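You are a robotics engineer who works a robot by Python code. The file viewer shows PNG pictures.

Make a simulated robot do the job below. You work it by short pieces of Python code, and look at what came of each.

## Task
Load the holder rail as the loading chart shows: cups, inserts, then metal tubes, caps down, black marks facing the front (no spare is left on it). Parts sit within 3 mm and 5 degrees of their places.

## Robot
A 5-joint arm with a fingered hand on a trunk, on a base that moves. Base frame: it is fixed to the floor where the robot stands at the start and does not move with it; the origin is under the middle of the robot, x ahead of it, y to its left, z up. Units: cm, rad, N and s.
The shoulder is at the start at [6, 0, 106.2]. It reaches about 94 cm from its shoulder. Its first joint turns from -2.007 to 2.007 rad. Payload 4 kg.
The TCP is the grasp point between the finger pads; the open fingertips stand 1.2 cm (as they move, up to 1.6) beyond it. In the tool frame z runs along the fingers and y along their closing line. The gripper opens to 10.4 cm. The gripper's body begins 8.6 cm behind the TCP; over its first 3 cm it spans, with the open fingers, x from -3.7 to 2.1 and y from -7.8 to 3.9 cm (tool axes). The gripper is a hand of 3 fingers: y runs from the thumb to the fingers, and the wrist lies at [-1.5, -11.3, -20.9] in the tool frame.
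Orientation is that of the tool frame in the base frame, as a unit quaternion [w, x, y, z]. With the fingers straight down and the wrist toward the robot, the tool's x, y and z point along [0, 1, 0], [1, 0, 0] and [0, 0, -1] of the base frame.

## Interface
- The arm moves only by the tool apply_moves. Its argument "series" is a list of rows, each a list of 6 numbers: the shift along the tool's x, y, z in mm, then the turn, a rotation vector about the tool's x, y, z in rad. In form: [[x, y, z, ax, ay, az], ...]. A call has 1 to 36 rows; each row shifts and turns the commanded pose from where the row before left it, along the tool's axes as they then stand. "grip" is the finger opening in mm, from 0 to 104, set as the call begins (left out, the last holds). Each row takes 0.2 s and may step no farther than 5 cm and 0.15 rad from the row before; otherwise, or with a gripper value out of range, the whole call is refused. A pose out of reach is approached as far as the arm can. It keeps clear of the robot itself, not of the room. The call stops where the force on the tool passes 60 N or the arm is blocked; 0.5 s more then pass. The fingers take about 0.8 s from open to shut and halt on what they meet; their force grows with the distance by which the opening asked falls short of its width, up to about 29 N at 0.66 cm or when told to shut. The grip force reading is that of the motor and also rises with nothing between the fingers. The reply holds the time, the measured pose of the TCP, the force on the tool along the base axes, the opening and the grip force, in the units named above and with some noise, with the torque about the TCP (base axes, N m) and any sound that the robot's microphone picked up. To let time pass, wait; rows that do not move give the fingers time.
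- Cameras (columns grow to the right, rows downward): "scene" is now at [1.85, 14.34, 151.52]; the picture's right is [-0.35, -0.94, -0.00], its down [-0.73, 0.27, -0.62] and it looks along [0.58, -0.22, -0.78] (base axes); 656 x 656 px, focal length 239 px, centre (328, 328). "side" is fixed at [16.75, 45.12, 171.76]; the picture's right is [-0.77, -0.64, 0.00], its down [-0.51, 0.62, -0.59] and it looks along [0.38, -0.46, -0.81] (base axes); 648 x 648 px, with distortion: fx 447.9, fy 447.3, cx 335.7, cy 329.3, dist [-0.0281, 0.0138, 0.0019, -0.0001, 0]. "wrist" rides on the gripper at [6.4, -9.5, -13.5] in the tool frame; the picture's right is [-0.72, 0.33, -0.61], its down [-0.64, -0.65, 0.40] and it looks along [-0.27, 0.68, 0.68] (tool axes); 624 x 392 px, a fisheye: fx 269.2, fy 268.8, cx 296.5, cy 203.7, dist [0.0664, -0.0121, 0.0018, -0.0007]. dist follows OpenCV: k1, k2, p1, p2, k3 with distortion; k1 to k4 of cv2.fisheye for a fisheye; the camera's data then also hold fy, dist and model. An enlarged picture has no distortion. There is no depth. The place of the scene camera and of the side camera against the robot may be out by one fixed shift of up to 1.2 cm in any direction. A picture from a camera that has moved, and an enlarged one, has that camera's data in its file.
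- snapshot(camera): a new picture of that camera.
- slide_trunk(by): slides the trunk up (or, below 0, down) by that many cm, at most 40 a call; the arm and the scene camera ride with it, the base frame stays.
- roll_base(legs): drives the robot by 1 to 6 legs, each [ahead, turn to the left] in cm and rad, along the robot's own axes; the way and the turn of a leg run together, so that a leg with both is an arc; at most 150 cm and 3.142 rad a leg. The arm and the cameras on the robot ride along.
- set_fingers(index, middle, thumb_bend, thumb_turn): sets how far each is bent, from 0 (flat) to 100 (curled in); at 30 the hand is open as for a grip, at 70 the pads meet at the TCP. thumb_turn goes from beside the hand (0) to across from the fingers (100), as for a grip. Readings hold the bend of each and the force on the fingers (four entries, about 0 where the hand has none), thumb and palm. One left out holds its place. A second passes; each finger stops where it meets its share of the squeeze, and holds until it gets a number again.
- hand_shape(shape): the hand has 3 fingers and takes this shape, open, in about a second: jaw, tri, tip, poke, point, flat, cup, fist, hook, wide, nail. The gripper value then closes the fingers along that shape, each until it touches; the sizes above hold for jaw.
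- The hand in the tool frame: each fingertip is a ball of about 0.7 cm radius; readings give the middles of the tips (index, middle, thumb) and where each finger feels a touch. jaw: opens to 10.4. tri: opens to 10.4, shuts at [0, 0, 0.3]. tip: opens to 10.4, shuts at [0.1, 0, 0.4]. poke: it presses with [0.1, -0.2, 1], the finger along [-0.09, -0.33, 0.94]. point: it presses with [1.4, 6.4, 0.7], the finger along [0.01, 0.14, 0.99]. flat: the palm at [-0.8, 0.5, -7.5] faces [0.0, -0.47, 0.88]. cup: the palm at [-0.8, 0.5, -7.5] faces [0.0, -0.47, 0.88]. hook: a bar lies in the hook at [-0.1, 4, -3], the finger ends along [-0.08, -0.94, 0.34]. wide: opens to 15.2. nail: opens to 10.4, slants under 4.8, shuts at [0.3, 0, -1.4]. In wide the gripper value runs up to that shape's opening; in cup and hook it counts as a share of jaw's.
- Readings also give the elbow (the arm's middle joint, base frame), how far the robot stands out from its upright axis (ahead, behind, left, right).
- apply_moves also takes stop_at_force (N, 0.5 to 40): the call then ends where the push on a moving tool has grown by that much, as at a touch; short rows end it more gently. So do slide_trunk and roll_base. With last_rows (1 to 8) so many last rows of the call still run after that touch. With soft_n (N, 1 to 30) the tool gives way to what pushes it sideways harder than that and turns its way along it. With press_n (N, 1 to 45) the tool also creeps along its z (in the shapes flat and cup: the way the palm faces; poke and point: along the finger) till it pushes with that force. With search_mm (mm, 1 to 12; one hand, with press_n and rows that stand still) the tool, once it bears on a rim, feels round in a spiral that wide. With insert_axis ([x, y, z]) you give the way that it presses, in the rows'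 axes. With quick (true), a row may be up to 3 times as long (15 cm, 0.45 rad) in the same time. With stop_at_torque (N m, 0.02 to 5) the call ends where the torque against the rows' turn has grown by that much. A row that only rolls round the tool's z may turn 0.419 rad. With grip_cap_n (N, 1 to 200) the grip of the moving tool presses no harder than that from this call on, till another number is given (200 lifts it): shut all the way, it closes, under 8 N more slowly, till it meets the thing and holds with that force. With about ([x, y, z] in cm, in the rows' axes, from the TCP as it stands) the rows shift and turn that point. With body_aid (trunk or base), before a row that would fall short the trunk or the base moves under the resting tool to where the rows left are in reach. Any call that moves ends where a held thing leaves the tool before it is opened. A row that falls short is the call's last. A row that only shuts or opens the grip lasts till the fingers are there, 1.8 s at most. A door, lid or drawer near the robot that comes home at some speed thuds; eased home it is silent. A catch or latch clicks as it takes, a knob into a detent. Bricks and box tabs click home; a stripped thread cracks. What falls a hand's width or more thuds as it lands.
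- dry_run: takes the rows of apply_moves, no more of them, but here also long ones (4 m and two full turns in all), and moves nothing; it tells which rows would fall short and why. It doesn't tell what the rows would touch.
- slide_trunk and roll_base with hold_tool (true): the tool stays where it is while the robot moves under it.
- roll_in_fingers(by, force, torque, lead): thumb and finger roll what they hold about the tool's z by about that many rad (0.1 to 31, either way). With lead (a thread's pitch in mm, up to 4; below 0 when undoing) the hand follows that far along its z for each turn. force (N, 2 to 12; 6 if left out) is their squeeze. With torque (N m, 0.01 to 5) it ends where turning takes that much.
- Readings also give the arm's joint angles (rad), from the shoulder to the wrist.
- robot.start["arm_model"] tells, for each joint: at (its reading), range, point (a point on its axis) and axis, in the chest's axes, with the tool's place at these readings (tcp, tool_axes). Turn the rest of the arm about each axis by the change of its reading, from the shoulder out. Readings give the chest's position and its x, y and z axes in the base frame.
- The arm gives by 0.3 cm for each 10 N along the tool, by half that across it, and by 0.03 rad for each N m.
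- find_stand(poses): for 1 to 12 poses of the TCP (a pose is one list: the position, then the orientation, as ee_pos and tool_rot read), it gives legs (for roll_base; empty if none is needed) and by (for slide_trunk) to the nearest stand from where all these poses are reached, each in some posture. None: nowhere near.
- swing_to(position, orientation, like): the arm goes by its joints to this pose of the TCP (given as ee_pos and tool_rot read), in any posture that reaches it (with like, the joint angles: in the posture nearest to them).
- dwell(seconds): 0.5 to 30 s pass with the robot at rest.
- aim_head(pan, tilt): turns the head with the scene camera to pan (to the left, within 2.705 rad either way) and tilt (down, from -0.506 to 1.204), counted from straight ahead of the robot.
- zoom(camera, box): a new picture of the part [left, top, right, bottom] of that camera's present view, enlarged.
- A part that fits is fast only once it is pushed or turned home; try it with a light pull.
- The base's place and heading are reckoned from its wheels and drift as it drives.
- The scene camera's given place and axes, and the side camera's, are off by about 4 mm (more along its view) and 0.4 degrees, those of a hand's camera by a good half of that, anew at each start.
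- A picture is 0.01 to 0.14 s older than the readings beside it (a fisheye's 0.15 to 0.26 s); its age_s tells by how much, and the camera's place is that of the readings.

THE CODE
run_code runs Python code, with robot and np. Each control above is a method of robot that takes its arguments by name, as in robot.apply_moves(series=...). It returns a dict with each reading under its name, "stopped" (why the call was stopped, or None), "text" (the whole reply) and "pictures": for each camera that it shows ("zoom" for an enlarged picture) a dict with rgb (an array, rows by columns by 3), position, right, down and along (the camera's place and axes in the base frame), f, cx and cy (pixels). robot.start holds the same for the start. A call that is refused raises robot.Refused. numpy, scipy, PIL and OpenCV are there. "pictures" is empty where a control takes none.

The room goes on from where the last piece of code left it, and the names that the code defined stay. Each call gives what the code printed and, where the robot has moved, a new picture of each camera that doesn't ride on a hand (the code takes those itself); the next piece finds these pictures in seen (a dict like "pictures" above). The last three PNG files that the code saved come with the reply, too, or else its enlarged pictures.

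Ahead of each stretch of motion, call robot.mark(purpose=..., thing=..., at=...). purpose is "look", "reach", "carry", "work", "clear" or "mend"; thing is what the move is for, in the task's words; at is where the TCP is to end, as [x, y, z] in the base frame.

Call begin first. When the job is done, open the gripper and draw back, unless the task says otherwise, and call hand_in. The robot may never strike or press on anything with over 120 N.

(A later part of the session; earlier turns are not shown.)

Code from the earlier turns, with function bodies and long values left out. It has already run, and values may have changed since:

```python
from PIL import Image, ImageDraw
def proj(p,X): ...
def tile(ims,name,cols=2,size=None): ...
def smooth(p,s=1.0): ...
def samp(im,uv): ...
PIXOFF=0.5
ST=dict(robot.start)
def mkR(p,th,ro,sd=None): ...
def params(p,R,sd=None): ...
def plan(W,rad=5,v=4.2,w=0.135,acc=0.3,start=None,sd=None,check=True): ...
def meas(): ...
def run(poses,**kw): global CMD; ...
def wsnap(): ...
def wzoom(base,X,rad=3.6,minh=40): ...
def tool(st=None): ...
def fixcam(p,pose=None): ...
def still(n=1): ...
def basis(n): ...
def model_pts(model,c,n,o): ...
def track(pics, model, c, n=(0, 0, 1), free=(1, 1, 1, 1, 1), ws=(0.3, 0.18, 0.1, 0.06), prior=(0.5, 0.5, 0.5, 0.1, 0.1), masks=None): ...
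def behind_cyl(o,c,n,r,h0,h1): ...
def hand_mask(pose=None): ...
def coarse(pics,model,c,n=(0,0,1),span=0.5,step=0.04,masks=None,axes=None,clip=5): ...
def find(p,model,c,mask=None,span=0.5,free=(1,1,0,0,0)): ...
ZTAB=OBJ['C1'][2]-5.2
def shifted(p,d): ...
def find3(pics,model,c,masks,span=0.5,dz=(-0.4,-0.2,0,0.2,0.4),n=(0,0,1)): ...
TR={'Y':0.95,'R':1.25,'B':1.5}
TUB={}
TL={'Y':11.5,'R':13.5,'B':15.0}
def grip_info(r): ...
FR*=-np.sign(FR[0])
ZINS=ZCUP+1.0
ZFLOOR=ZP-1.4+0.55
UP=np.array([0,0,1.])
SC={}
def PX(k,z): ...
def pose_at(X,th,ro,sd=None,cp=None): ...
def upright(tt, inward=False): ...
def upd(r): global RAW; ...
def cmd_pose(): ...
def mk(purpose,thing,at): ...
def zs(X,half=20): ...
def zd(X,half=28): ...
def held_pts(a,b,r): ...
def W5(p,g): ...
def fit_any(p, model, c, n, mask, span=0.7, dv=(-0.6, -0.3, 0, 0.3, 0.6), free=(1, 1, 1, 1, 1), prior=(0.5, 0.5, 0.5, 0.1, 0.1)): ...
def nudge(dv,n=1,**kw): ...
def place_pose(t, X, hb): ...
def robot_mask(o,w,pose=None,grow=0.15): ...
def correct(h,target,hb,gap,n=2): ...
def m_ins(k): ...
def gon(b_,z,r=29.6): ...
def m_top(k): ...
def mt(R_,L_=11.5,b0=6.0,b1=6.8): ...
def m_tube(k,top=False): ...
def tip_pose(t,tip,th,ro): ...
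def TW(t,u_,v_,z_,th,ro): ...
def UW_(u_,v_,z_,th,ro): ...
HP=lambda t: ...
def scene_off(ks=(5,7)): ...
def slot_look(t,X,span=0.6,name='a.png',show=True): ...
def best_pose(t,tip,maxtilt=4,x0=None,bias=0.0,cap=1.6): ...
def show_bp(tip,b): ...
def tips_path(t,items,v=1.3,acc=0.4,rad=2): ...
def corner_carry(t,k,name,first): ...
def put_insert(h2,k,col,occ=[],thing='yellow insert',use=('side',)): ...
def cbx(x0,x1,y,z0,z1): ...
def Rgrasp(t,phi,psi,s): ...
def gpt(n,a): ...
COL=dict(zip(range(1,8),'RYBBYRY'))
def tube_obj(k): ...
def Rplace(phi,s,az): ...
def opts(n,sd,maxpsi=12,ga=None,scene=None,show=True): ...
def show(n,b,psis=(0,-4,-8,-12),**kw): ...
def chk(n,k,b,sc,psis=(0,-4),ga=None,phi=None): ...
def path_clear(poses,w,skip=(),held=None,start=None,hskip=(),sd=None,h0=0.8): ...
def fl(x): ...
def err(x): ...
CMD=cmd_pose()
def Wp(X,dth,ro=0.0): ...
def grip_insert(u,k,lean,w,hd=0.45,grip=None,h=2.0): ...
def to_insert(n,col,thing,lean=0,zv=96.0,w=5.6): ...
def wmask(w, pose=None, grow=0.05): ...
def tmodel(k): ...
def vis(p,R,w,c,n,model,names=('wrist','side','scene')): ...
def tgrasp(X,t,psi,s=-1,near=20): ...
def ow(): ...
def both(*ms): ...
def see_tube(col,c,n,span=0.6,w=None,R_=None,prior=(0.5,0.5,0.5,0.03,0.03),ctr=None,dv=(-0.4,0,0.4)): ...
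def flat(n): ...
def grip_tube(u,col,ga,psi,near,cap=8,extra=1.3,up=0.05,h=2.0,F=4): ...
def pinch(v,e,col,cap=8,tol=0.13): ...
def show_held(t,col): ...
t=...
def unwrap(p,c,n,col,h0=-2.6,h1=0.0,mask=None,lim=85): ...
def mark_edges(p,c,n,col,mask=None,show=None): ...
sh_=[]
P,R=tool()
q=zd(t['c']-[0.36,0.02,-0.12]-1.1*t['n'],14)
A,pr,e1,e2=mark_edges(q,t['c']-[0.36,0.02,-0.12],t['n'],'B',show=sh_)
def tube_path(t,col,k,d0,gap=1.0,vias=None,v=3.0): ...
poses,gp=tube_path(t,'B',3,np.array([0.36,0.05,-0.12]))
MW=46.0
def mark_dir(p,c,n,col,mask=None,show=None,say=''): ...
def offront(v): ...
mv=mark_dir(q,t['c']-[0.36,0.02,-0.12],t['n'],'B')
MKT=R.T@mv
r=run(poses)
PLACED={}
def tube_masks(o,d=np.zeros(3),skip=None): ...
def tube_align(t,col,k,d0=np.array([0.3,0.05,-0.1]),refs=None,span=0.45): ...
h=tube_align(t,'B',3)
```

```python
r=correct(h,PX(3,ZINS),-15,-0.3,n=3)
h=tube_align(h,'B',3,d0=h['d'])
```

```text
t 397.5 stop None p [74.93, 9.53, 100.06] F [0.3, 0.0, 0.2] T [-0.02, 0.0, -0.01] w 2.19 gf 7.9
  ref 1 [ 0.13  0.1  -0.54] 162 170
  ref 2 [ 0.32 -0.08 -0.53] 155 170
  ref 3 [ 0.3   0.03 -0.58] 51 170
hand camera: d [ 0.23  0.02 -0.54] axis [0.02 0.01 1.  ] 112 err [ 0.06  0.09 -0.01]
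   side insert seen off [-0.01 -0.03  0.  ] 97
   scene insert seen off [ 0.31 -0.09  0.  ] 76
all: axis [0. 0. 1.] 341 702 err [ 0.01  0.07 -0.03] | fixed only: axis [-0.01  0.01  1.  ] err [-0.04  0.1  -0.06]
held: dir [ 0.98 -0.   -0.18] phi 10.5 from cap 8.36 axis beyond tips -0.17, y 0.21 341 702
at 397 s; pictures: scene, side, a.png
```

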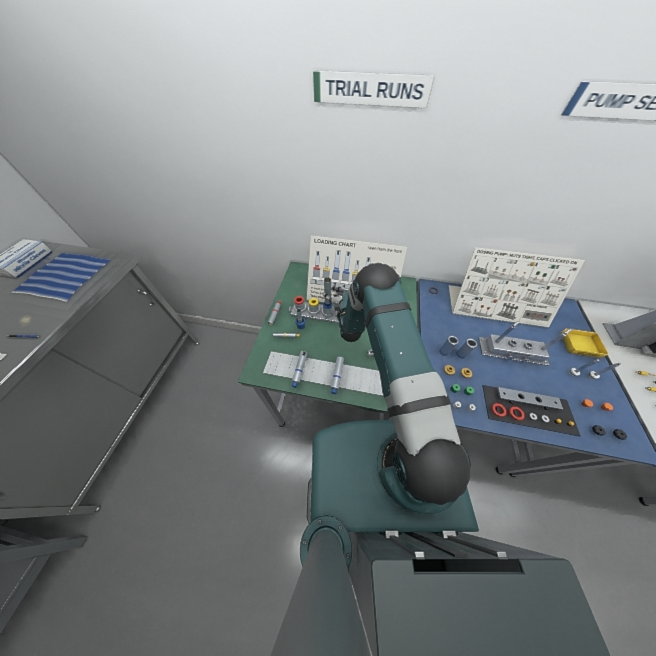

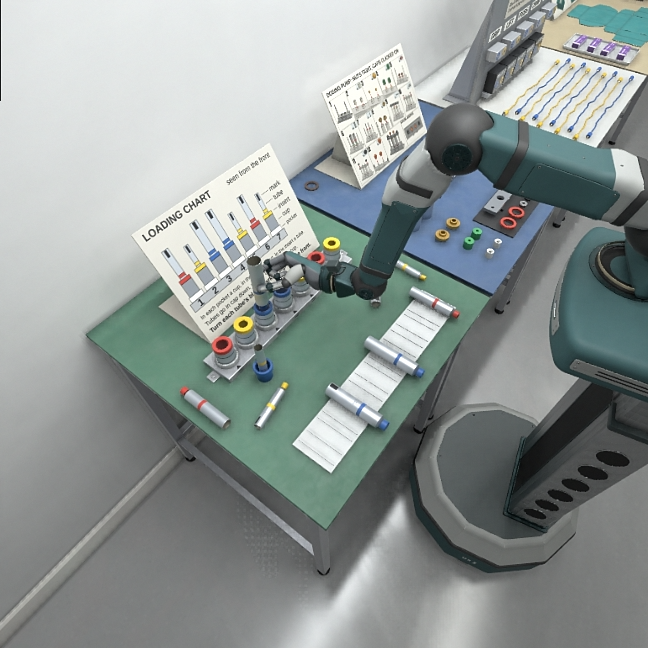

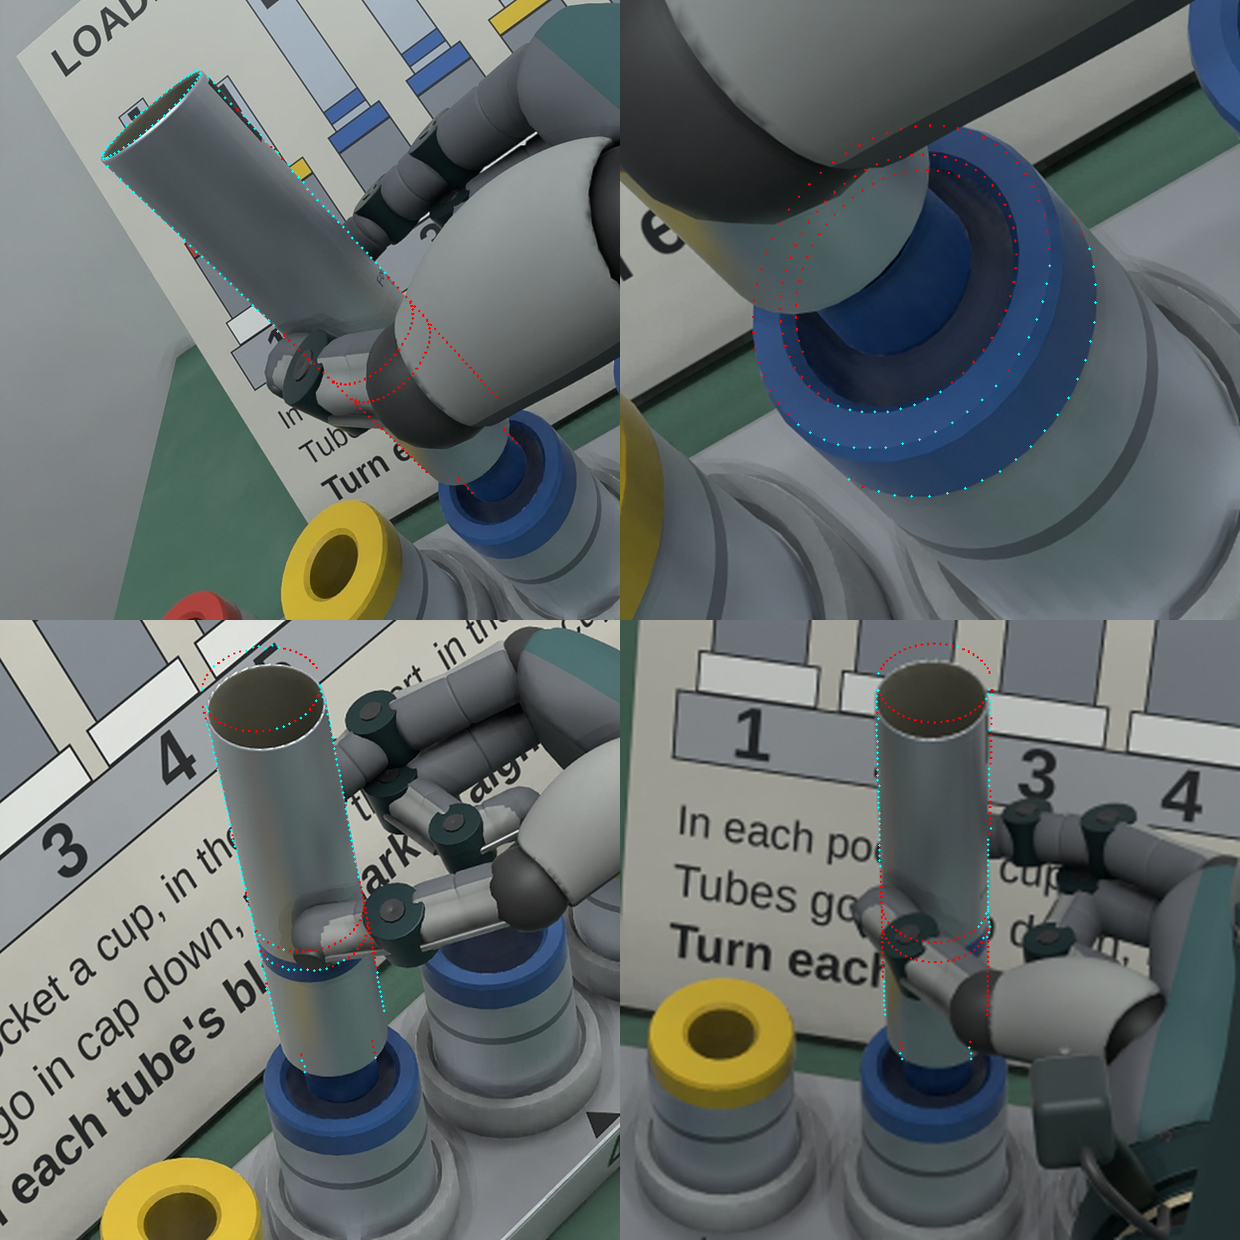

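```python
r_=robot.snapshot(camera='wrist');print({k:v for k,v in r_['pictures']['wrist'].items() if k not in('rgb',)},r_.get('clock'))
print(tool()[0],CMD[0],ST['joint angles'])
h=tube_align(h,'B',3,d0=np.array([0.25,0,-0.25]))
```

```text
{'position': array([ 61.56,   2.  , 108.8 ]), 'right': array([ 0.01, -0.8 , -0.6 ]), 'down': array([-0.49,  0.51, -0.7 ]), 'along': array([ 0.87,  0.3 , -0.39]), 'f': 269.2, 'cx': 296.5, 'cy': 203.7, 'fy': 268.8, 'dist': array([ 0.07, -0.01,  0.  , -0.  ]), 'model': 'fisheye', 'age_s': 0.229} None
[70.83  4.81 99.9 ] [70.71  4.87 99.88] [-0.195, 1.22, 0.0, 1.703, 0.0, -1.204, 1.459]
  ref 1 [ 0.14  0.1  -0.55] 162 170
  ref 2 [ 0.3  -0.09 -0.52] 154 170
  ref 3 [ 0.29  0.03 -0.58] 52 170
hand camera: d [ 0.22  0.01 -0.54] axis [0.02 0.01 1.  ] 112 err [ 0.05  0.08 -0.  ]
   side insert seen off [-0.01 -0.03  0.  ] 100
   scene insert seen off [ 0.31 -0.09  0.  ] 76
all: axis [0. 0. 1.] 354 702 err [ 0.01  0.07 -0.03] | fixed only: axis [-0.01  0.01  1.  ] err [-0.04  0.1  -0.05]
held: dir [ 0.98  0.   -0.18] phi 10.5 from cap 8.36 axis beyond tips -0.18, y 0.20 354 702
at 397 s; pictures: a.png
```

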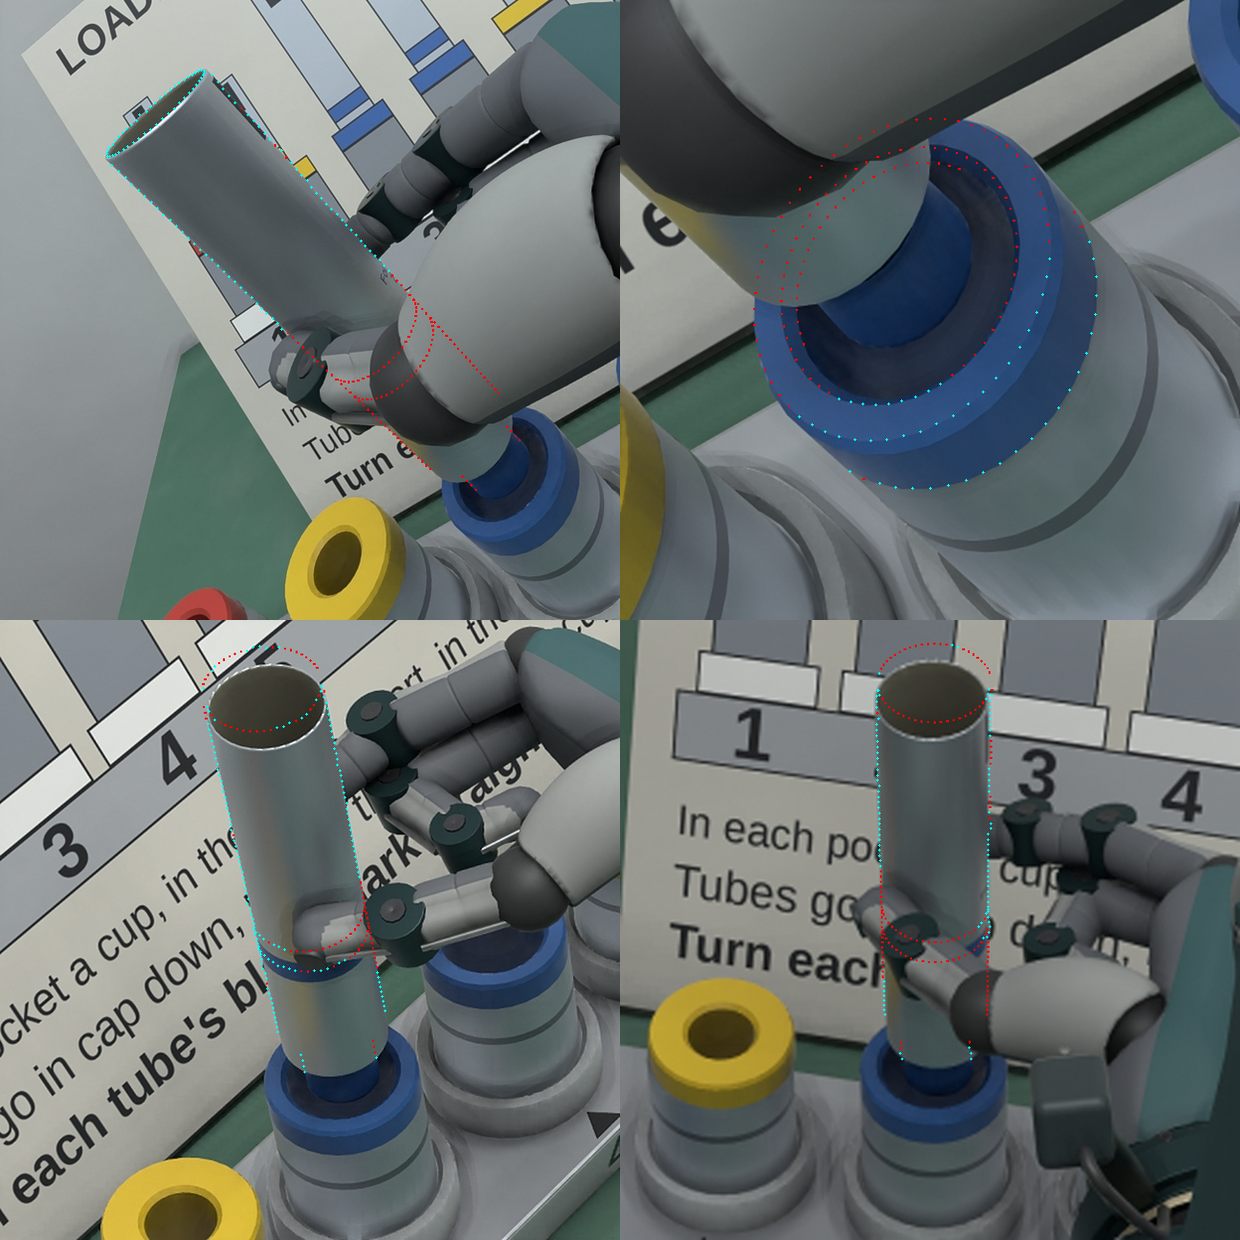

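```python
def fixed_fit(c,n,col,k,d=np.zeros(3),dz=(-0.6,-0.3,0,0.3),model=None,name='a.png',free=(1,1,1,1,1)):
    L=TL[col];P,R=tool();tg=PX(k,ZINS);pics=[];masks=[];n=np.array(n,float)
    for cam,half in(('side',38),('scene',20)):
        q=(zd if cam=='side' else zs)(c-n*(L*0.55),half*L/15);rm=both(robot_mask(q['position'],ow(),(P-d,R)),*tube_masks(q['position'],skip=k))
        v=find(q,m_ins(COL[k])[:4],tg,both(rm,behind_cyl(q['position'],c,n,TR[col]+0.1,-L-0.1,0.1)),span=0.4)
        off=v['c']-tg if v['good']>40 else np.zeros(3);print('  ',cam,'insert seen off',v['c']-tg,v['good'])
        pics.append(shifted(q,off));masks.append(both(rm,behind_cyl(q['position'],tg,UP,2.2,-6,-0.05),lambda X:X[:,2]<ZINS))
    h=max((track(pics,model or tmodel(col),c+[0,0,z],n,masks=masks,free=free,ws=(0.25,0.15,0.09,0.05)) for z in dz),key=lambda u:u['good'])
    h['err']=tg-(h['c']-L*h['n']);print('fixed: axis',h['n'].round(3),h['good'],h['tot'],'top',h['c'],'err',h['err']);tile(h['ims'],name,2,620);h['pics']=pics;h['masks']=masks;return h
hf=fixed_fit(h['c'],h['n'],'B',3,h['d']*[1,1,0])
```

```text
side insert seen off [ 0.01 -0.03  0.  ] 98
   scene insert seen off [ 0.32 -0.08  0.  ] 71
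fixed: axis [-0.01  0.01  1.  ] 314 468 top [ 70.67   5.   106.53] err [-0.07  0.13  0.41]
at 397 s; pictures: a.png
```

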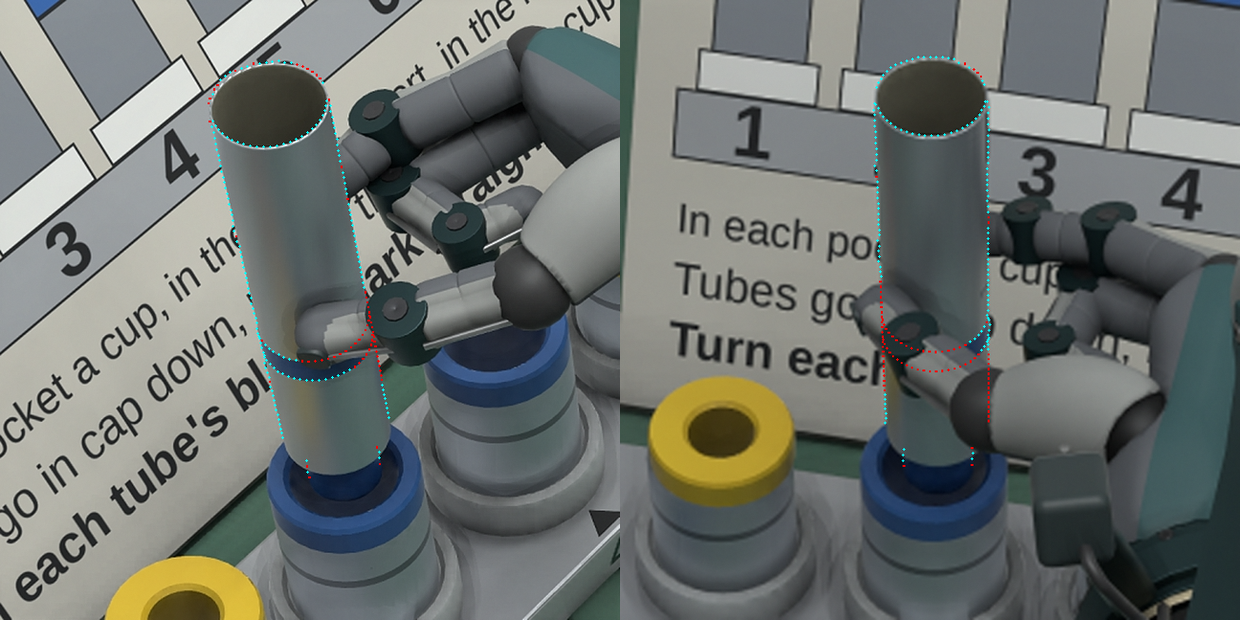

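```python
def sink(hf,k,col,thing,F=3.0,over=0.25,step=0.5,gain=0.7):
    L=TL[col];e=hf['err'];top=PX(k,0)[:2]-(hf['c']-hf['n']*(L-4))[:2]
    exy=gain*top;dep=hf['c'][2]-L-ZFLOOR;p,R=CMD;th,ro,_=params(p,R);z0=tool()[0][2]
    P=[p+[exy[0],exy[1],-d] for d in np.linspace(0.35,dep+over,int(np.ceil((dep+over)/step)))]
    poses=[(x,mkR(x,th,ro)) for x in P];bias=CMD[0]-tool()[0]
    c=path_clear([(a-bias+[0,0,over],b) for a,b in poses],2*TR[col],start=tool())
    if c<0.15: print('NOT MOVED');return
    mk('carry',thing,P[-1]);r=run(poses,stop_at_force=F);grip_info(r);print('went down %.2f of %.2f'%(z0-tool()[0][2],dep));return r
r=sink(hf,3,'B','blue tube')
hf=fixed_fit(PX(3,ZFLOOR+15),UP,'B',3,np.array([0.25,0,-0.1]))
```

```text
11 rows; clearance [('cup4', (0.97, (-1.9, 2.0, -8.8), '11/11')), ('cup3', (1.66, (-1.0, 0.4, -3.0), '11/11')), ('cup5', (1.93, (-1.9, 2.0, -8.8), '11/11')), ('cup2', (3.52, (0.0, -2.2, 0.3), '11/11'))]
t 400.6 stop stopped in row 11: the force on the tool changed by as much as was asked; the commanded pose now lies on the row's line, as far along as the tool got p [74.86, 9.7, 94.74] F [1.4, -0.1, 0.6] T [-0.03, -0.01, -0.01] w 2.18 gf 8.2
[[-0.03, 1.83, 0.43], [-0.92, -0.26, -5.77], [-0.04, -2.07, 0.31]] [8.1, 0.0, 0.1, 0.0, 7.8, 0.1] [[0.01, 1.32, 0.46], None, [-0.01, -1.5, 0.34]]
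went down 5.29 of 5.24
   side insert seen off [-0.01 -0.02  0.  ] 71
   scene insert seen off [ 0.29 -0.1   0.  ] 12
fixed: axis [-0.01  0.01  1.  ] 254 468 top [ 70.78   4.95 101.08] err [-0.21  0.16  5.86]
at 401 s; pictures: scene, side, a.png
```

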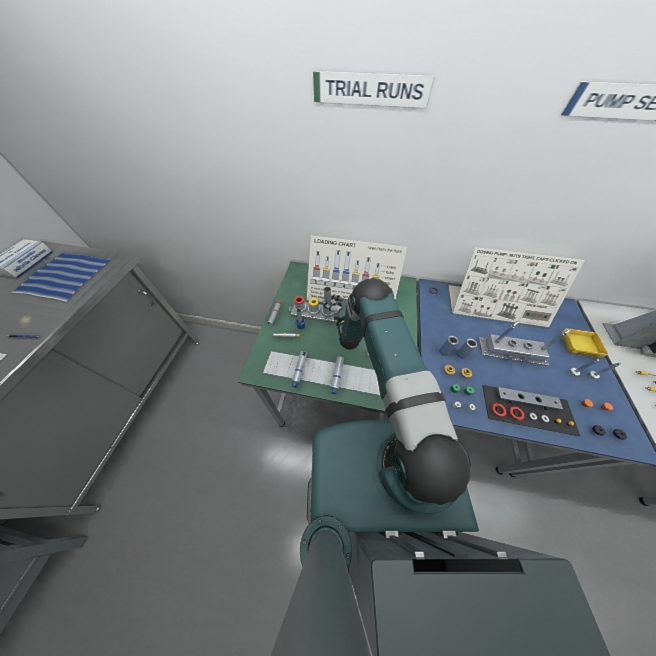

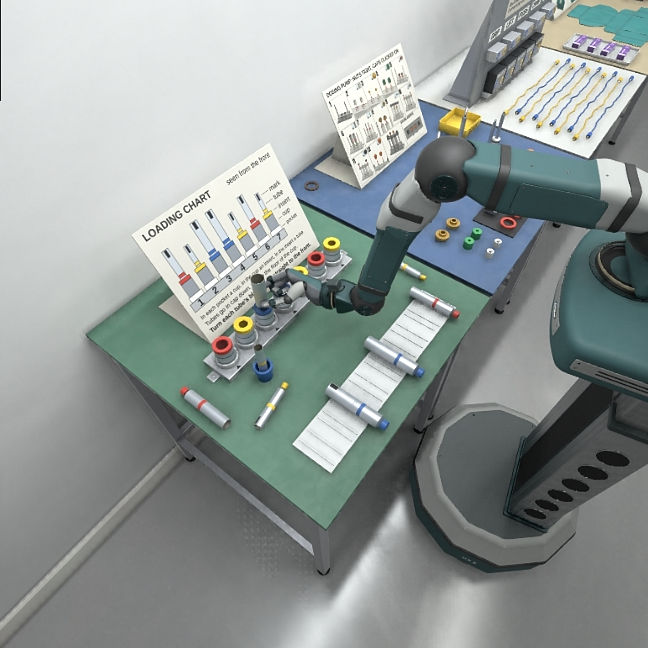

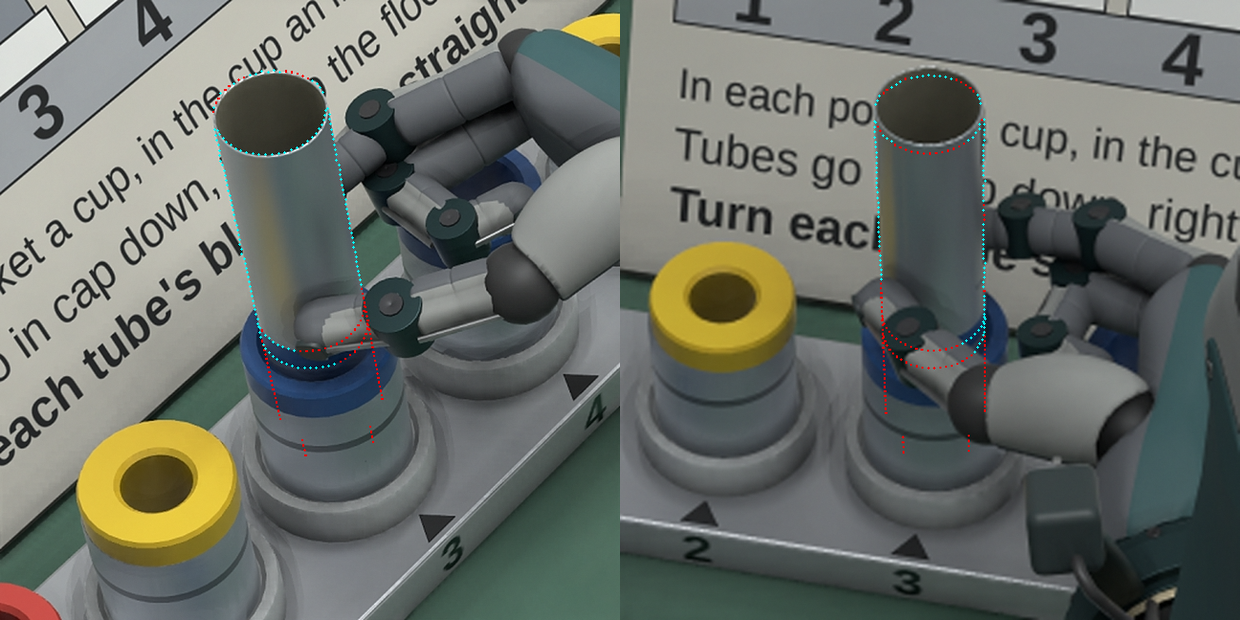

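```python
def tpose(k,hh,phi,d):
    ph=np.radians(phi);th,ro=upright(np.array([-np.cos(ph),0,np.sin(ph)]));p,R=pose_at(PX(k,ZFLOOR+hh)+d,th,ro);return [*p,th,ro]
def to_top(k,col,phi0,h0,d,thing,hd=0.9,extra=1.5,go=True):
    L=TL[col];w=2*TR[col]+extra;PLACED[k]=col;SC['T%d'%k]=tube_obj(k)
    hs=[h0+1.2,h0+0.55*(L-hd-h0),L-hd-0.9,L-hd-0.1,L-hd];ps=[phi0+0.06*(90-phi0),phi0+0.3*(90-phi0),phi0+0.55*(90-phi0),phi0+0.8*(90-phi0),90]
    bias=CMD[0]-tool()[0];W=[tpose(k,a,b,d) for a,b in zip(hs,ps)]
    poses=plan(W,rad=2,v=2.5,acc=0.35);c=path_clear([(p-d,R) for p,R in poses],w,start=(tool()[0]-d,tool()[1]))
    if c>0.15 and go:
        mk('clear',thing,CMD[0]);r=run(still(1),grip=10*w)
        mk('reach',thing,W[-1][:3]);r=run(poses+[poses[-1]]);return r
    print('NOT MOVED')
P,R=tool();MK={3:R@MKT};print(offront(MK[3]))
tp=np.array(ST['fingertips']);dd=P+R@((tp[0]+tp[2])/2)-PX(3,ZFLOOR+8.37);print(dd)
r=to_top(3,'B',10.5,8.37,np.array([0.25,0.03,-0.1]),'blue tube')
def top_model(col): R_=TR[col];return [('circ',R_,0,'far',0),('circ',R_-0.05,0,'near',0),('sil',R_,-(TL[col]-7),-0.2),('circ',R_,-TL[col]+6.0,'near',0),('circ',R_,-TL[col]+6.8,'near',0)]
def see_top(k,d0,w=None,span=0.5):
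    col=COL[k];w=w or fixcam(wsnap());c=PX(k,ZFLOOR+TL[col])+d0;q=fixcam(wzoom(w,c-[0,0,TL[col]*0.26],TL[col]*0.3));ms=both(hand_mask(),wmask(ow()),*tube_masks(w['position'],d0,skip=k))
    u=fit_any(q,top_model(col),c,UP,ms,span=span,dv=(-0.3,0,0.3),prior=(0.4,0.4,0.4,0.02,0.02));P,R=tool();u.update(w=w,q=q,mask=ms)
    print('top',u['c']-PX(k,ZFLOOR+TL[col]),u['n'].round(3),u['good'],u['tot'],'in tool',R.T@(u['c']-P));Image.fromarray(u['ims'][0]).save('a.png');return u
if r: u=see_top(3,np.array([0.25,0.03,-0.1]))
```

```text
108.1945812420266
[ 0.05  0.3  -0.16]
16 rows; clearance [('T3', (0.5, (-1.0, 0.4, -3.0), '14/28')), ('cup4', (1.75, (-1.3, 3.2, -3.2), '1/28')), ('cup3', (2.36, (-1.0, 0.4, -3.0), '1/28')), ('cup5', (2.62, (-1.9, 2.0, -8.8), '1/28')), ('cup2', (5.24, (0.0, -3.0, 0.3), '4/28'))]
t 401.8 stop None p [74.86, 9.71, 94.69] F [-0.4, 0.7, 0.5] T [0.0, 0.02, 0.03] w 4.34 gf 0.1
t 405.4 stop None p [75.15, 9.75, 100.75] F [-0.5, 0.6, -0.3] T [0.0, 0.01, -0.01] w 4.35 gf 0.1
top [0.4  0.24 0.01] [0.   0.01 1.  ] 132 178 in tool [ 0.2   0.04 -0.65]
at 405 s; pictures: scene, side, a.png
```

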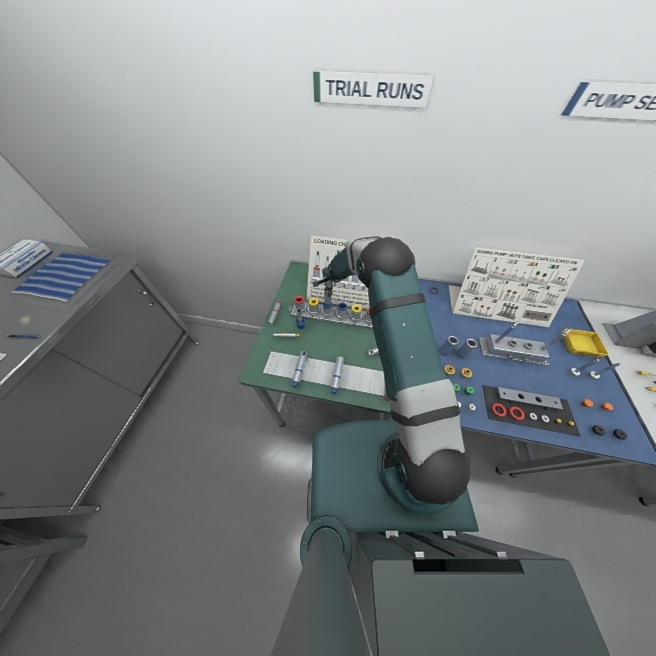

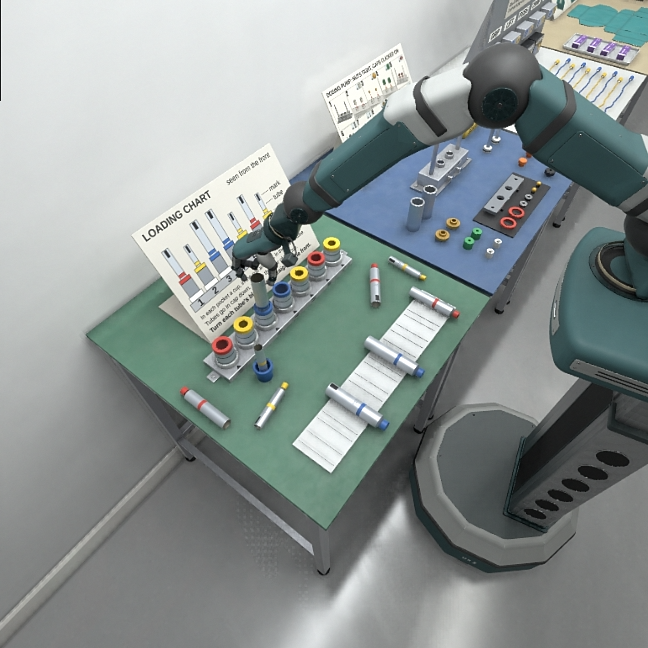

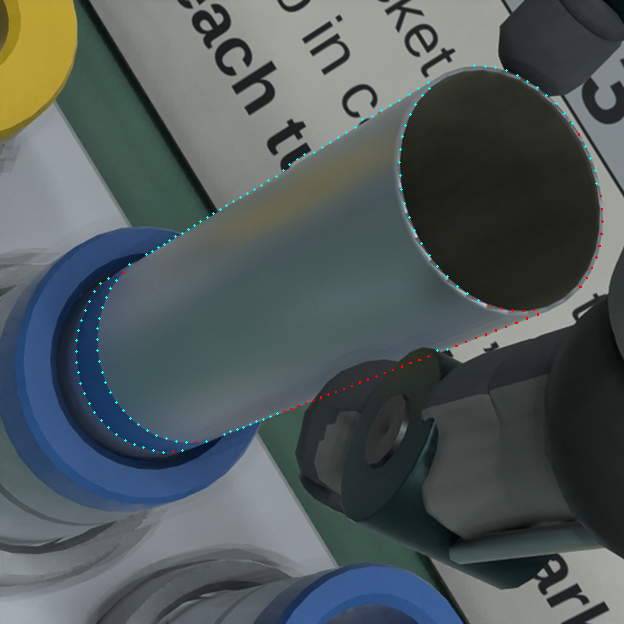

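```python
def centre_top(u,tol=0.1,hd=0.9):
    P,R=tool();e=u['c']-[0,0,hd]-(P+R@np.array([0.0,0.08,0.36]));e[2]=e[2] if abs(e[2])>0.3 else 0
    if np.linalg.norm(e)>tol: nudge(e,1)
def roll(by,force=4):
    global CMD
    r=upd(robot.roll_in_fingers(by=float(by),force=force));print(r['text'][:420]);CMD=cmd_pose() or meas();grip_info(r);return r
mk('work','blue tube',CMD[0]);centre_top(u)
r=roll(np.radians(108.2))
print(r['text'])
```

```text
t 406.1 stop None p [75.03, 9.94, 100.78] F [0.2, 0.4, 0.0] T [-0.01, 0.04, -0.04] w 4.35 gf 0.1
clock: 417.2
ee_pos: [75.05, 9.9, 100.79]
tool_rot: [0.001, 0.488, 0.873, 0.001]
contact_force: [-0.5, -0.7, -0.3]
mean force: [0.12, 0.14, 0.1]
ft_torque: [-0.02, 0.01, -0.02]
grip_width: 2.85
grip_force: 0.1
shape: tip
bend: [58.0, 93.0, 60.0, 100.0]
finger forces: [0.0, 0.1, 0.1, 0.0, 0.0, 0.1]
fingertips: [[0.61, 2.21, 0.4], [-0.76, -0.29, -4.78], [-0.58, -2.42, 0.4]]
joint angles: [-0.229, 0.951, 0.0, 1.428, 0.0
[[0.61, 2.21, 0.4], [-0.76, -0.29, -4.78], [-0.58, -2.42, 0.4]] [0.0, 0.1, 0.1, 0.0, 0.0, 0.1] None
clock: 417.2
ee_pos: [75.05, 9.9, 100.79]
tool_rot: [0.001, 0.488, 0.873, 0.001]
contact_force: [-0.5, -0.7, -0.3]
mean force: [0.12, 0.14, 0.1]
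ft_torque: [-0.02, 0.01, -0.02]
grip_width: 2.85
grip_force: 0.1
shape: tip
bend: [58.0, 93.0, 60.0, 100.0]
finger forces: [0.0, 0.1, 0.1, 0.0, 0.0, 0.1]
fingertips: [[0.61, 2.21, 0.4], [-0.76, -0.29, -4.78], [-0.58, -2.42, 0.4]]
joint angles: [-0.229, 0.951, 0.0, 1.428, 0.0, 0.115, -0.002]
elbow: [42.89, -11.49, 144.79]
trunk travel left (down, up): [-79.4, 19.6]
robot x, y, heading: [12.21, -29.11, 0.32]
stands out: [76.8, 28.6, 32.6, 32.6]
chest position: [12.05, -29.16, 128.14]
chest axes: [[0.9485, 0.3166, -0.0001], [-0.3166, 0.9485, -0.0001], [0.0, 0.0001, 1.0]]
head pan, tilt: [0.002, 0.949]
fingers rolled: 1.92
strokes: 4
at 417 s; pictures: scene, side
```

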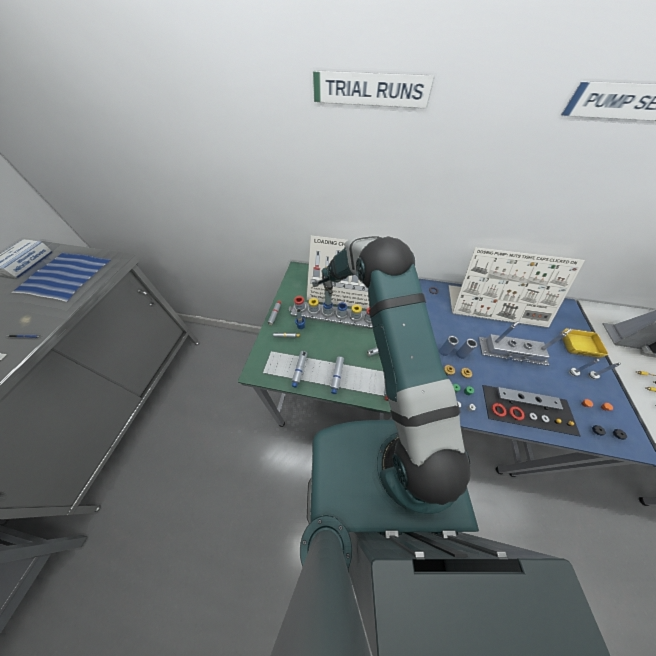

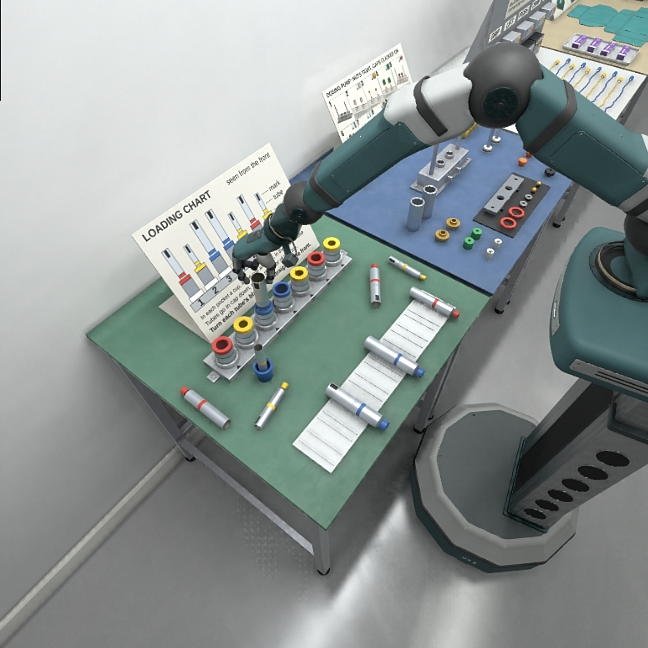

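```python
def read_mark(k,d0,cams=('wrist','side','scene')):
    col=COL[k];L=TL[col];P,R=tool();sh=[];ims=[];out={}
    u=see_top(k,d0,span=0.45) if 'wrist' in cams else None
    if u:
        q=fixcam(wzoom(u['w'],u['c']-[0,0,1.3],2.6));v=mark_dir(q,u['c'],u['n'],col,hand_mask(),sh,'wrist');ims.append(q['rgb']);out['wrist']=v
    for cam in cams:
        if cam=='wrist': continue
        c=PX(k,ZFLOOR+L);q=(zd if cam=='side' else zs)(c-[0,0,2.6],{'side':22,'scene':13}[cam]);rm=both(robot_mask(q['position'],ow(),(P-d0,R),grow=0.0),*tube_masks(q['position'],skip=k))
        m=top_model(col)[:2]+[('sil',TR[col],-4,-0.2)];e1,e2,vv=basis(c-q['position'])
        cc=coarse(q,m,c,UP,span=0.7,step=0.03,masks=[rm],axes=(e1,e2));f=track(q,m,cc,UP,free=(1,1,0,0,0),masks=[rm],ws=(0.1,0.06,0.04))
        print('  ',cam,f['c']-c,f['good'],f['tot']);out[cam]=mark_dir(q,f['c'],UP,col,None,sh,cam);ims.append(f['ims'][0])
    tile(ims,'a.png',3,520);Image.fromarray(np.vstack(sh)).save('b.png');return {a:(None if b is None else round(offront(b),1)) for a,b in out.items()},u
o,u=read_mark(3,np.array([0.35,0.15,0]));print(o)
```

```text
top [ 0.28  0.   -0.04] [0.   0.01 1.  ] 130 178 in tool [-0.07 -0.08 -0.6 ]
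wrist edges None -33.8 width None off front -66.4
   side [-0.11 -0.18  0.02] 72 88
side edges -49.2 -4.7 width 44.5 off front -66.3
   scene [ 0.16 -0.31  0.15] 41 88
scene edges 21.8 40.5 width 18.7 off front 44.9
{'wrist': -66.4, 'side': -66.3, 'scene': 44.9}
at 417 s; pictures: a.png, b.png
```

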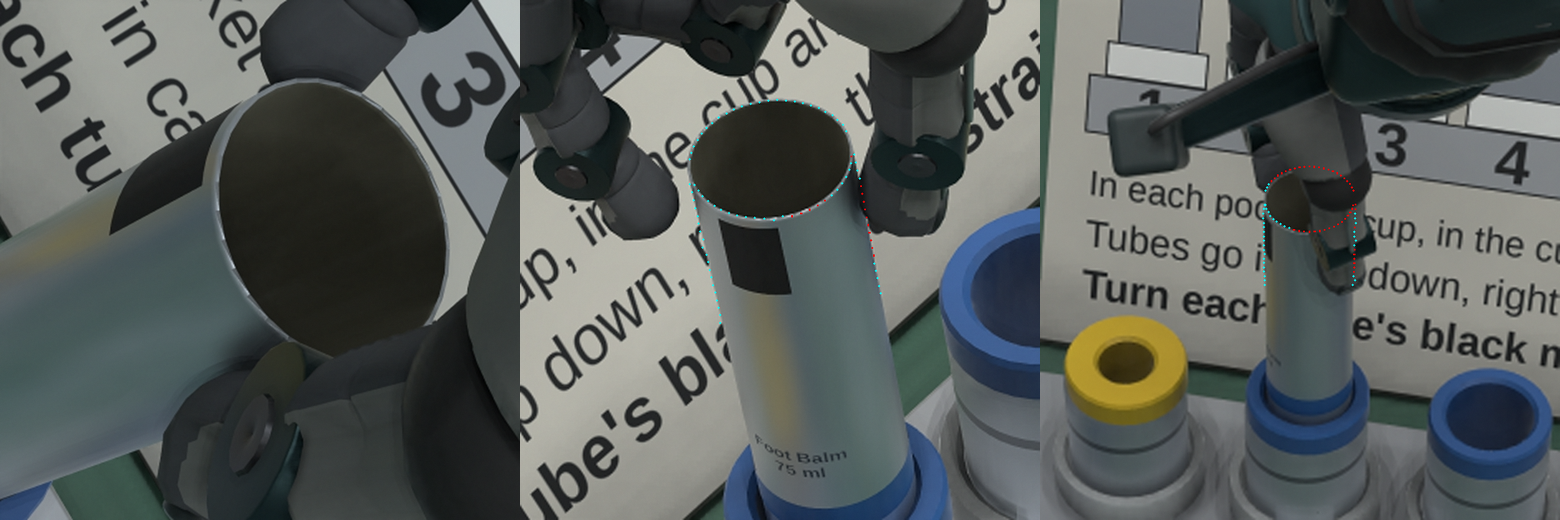

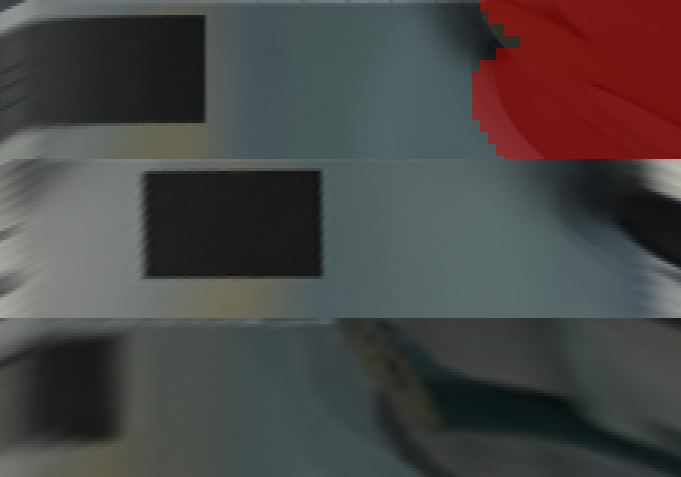

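```python
MW=45.0
def roll(by,force=4):
    global CMD
    r=upd(robot.roll_in_fingers(by=float(by),force=force));print('t',r['clock'],'asked %.2f'%by,'rolled',r.get('fingers rolled'),'strokes',r.get('strokes'),'stop',r['stopped'],'F',r['mean force'],'w',r['grip_width']);CMD=cmd_pose() or meas();grip_info(r);return r
r=roll(np.radians(-66.3)/1.586)
o,u=read_mark(3,np.array([0.35,0.15,0]),cams=('wrist','side'));print(o)
```

```text
t 426.1 asked -0.73 rolled -0.716 strokes 3 stop None F [0.13, -0.03, 0.04] w 3.25
[[0.04, 2.59, 0.34], [-0.84, -0.41, -4.8], [-0.03, -2.42, 0.3]] [0.1, 0.0, 0.1, 0.0, 0.0, 0.1] None
top [0.36 0.03 0.  ] [0.01 0.01 1.  ] 130 178 in tool [-0.09  0.04 -0.68]
wrist edges -28.8 15.5 width 44.3 off front -16.1
   side [ 0.02 -0.11  0.07] 80 88
side edges 1.7 45.8 width 44.1 off front -15.0
{'wrist': -16.1, 'side': -15.0}
at 426 s; pictures: scene, side, a.png, b.png
```

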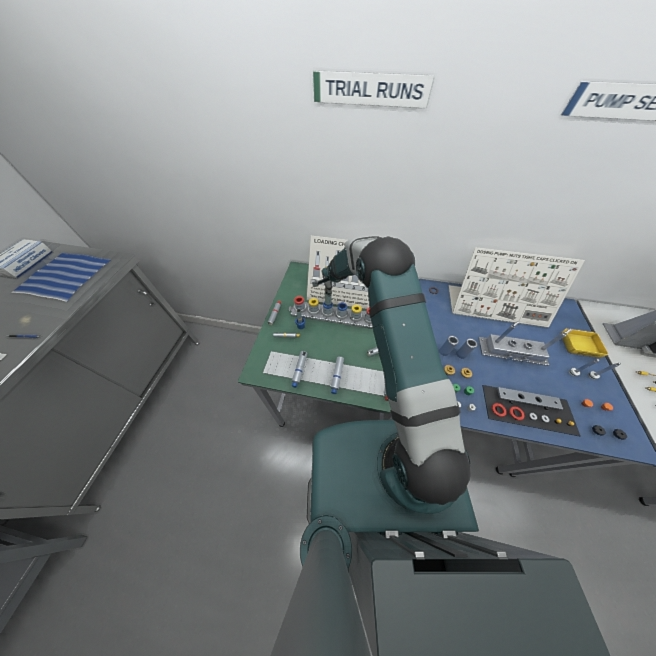

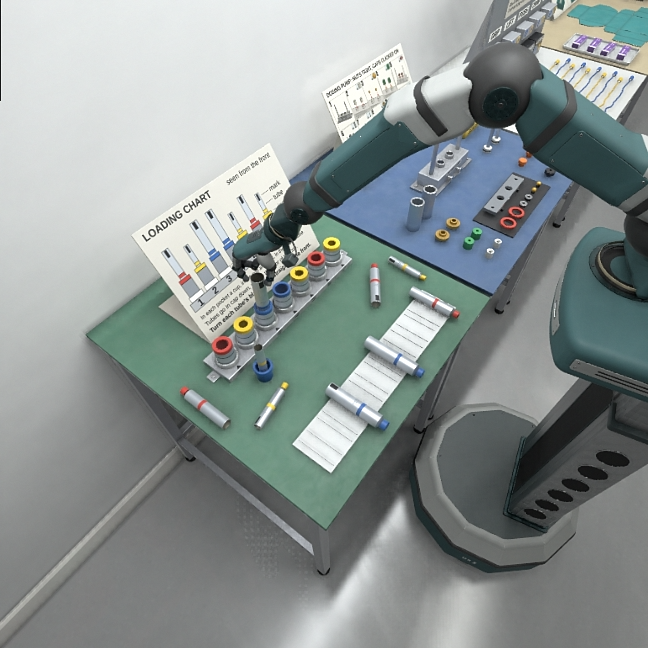

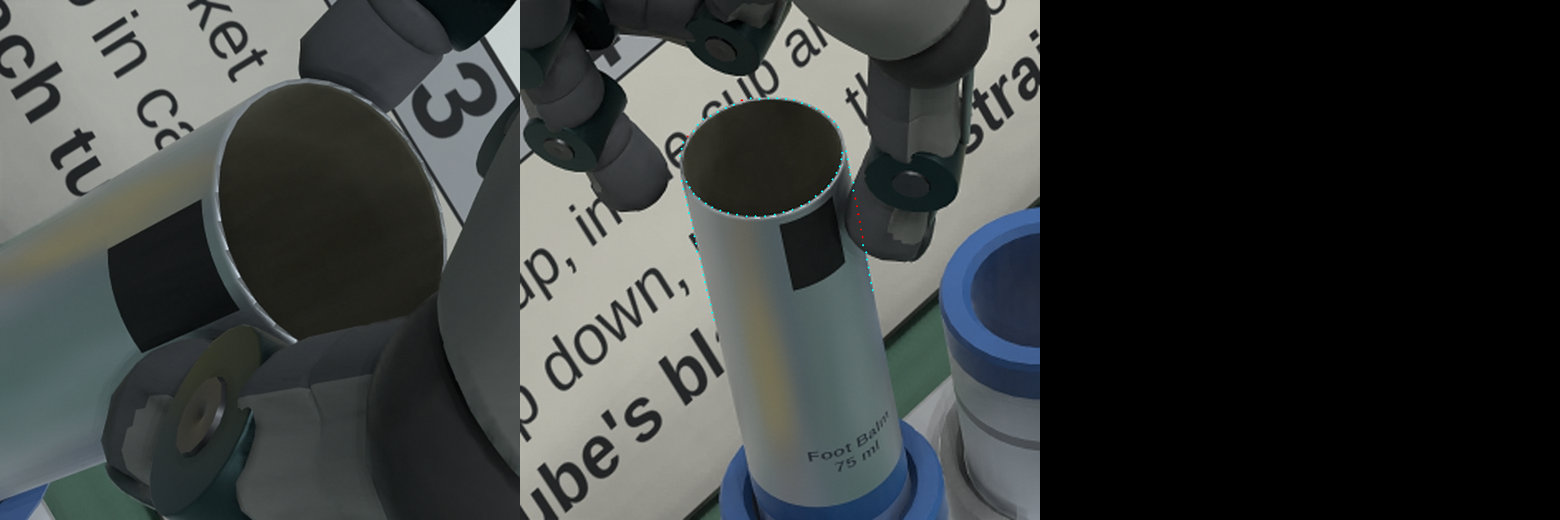

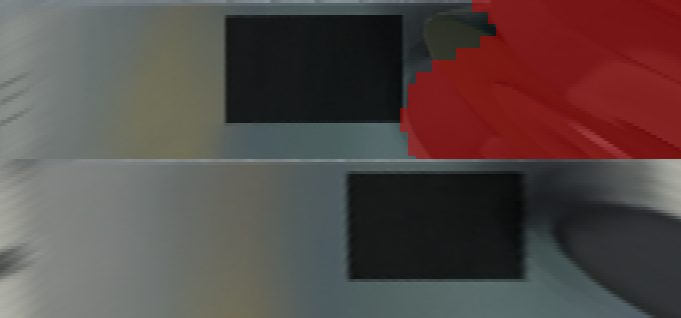

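```python
MW=44.3
r=roll(np.radians(-15.5)/1.24)
o,u=read_mark(3,np.array([0.35,0.15,0]),cams=('wrist','side'));print(o)
```

```text
t 433.0 asked -0.22 rolled -0.209 strokes 2 stop None F [0.0, 0.01, 0.26] w 3.18
[[-0.01, 2.58, 0.53], [-0.84, -0.35, -4.77], [0.13, -2.3, 0.33]] [0.1, 0.1, 0.0, 0.1, 0.1, 0.0] None
top [ 0.48  0.03 -0.05] [0.01 0.01 1.  ] 127 178 in tool [-0.14  0.15 -0.63]
wrist edges -14.1 None width None off front -1.1
   side [ 0.05 -0.1   0.07] 78 88
side edges 15.8 53.5 width 37.8 off front -2.8
{'wrist': -1.1, 'side': -2.8}
at 433 s; pictures: scene, side, a.png, b.png
```

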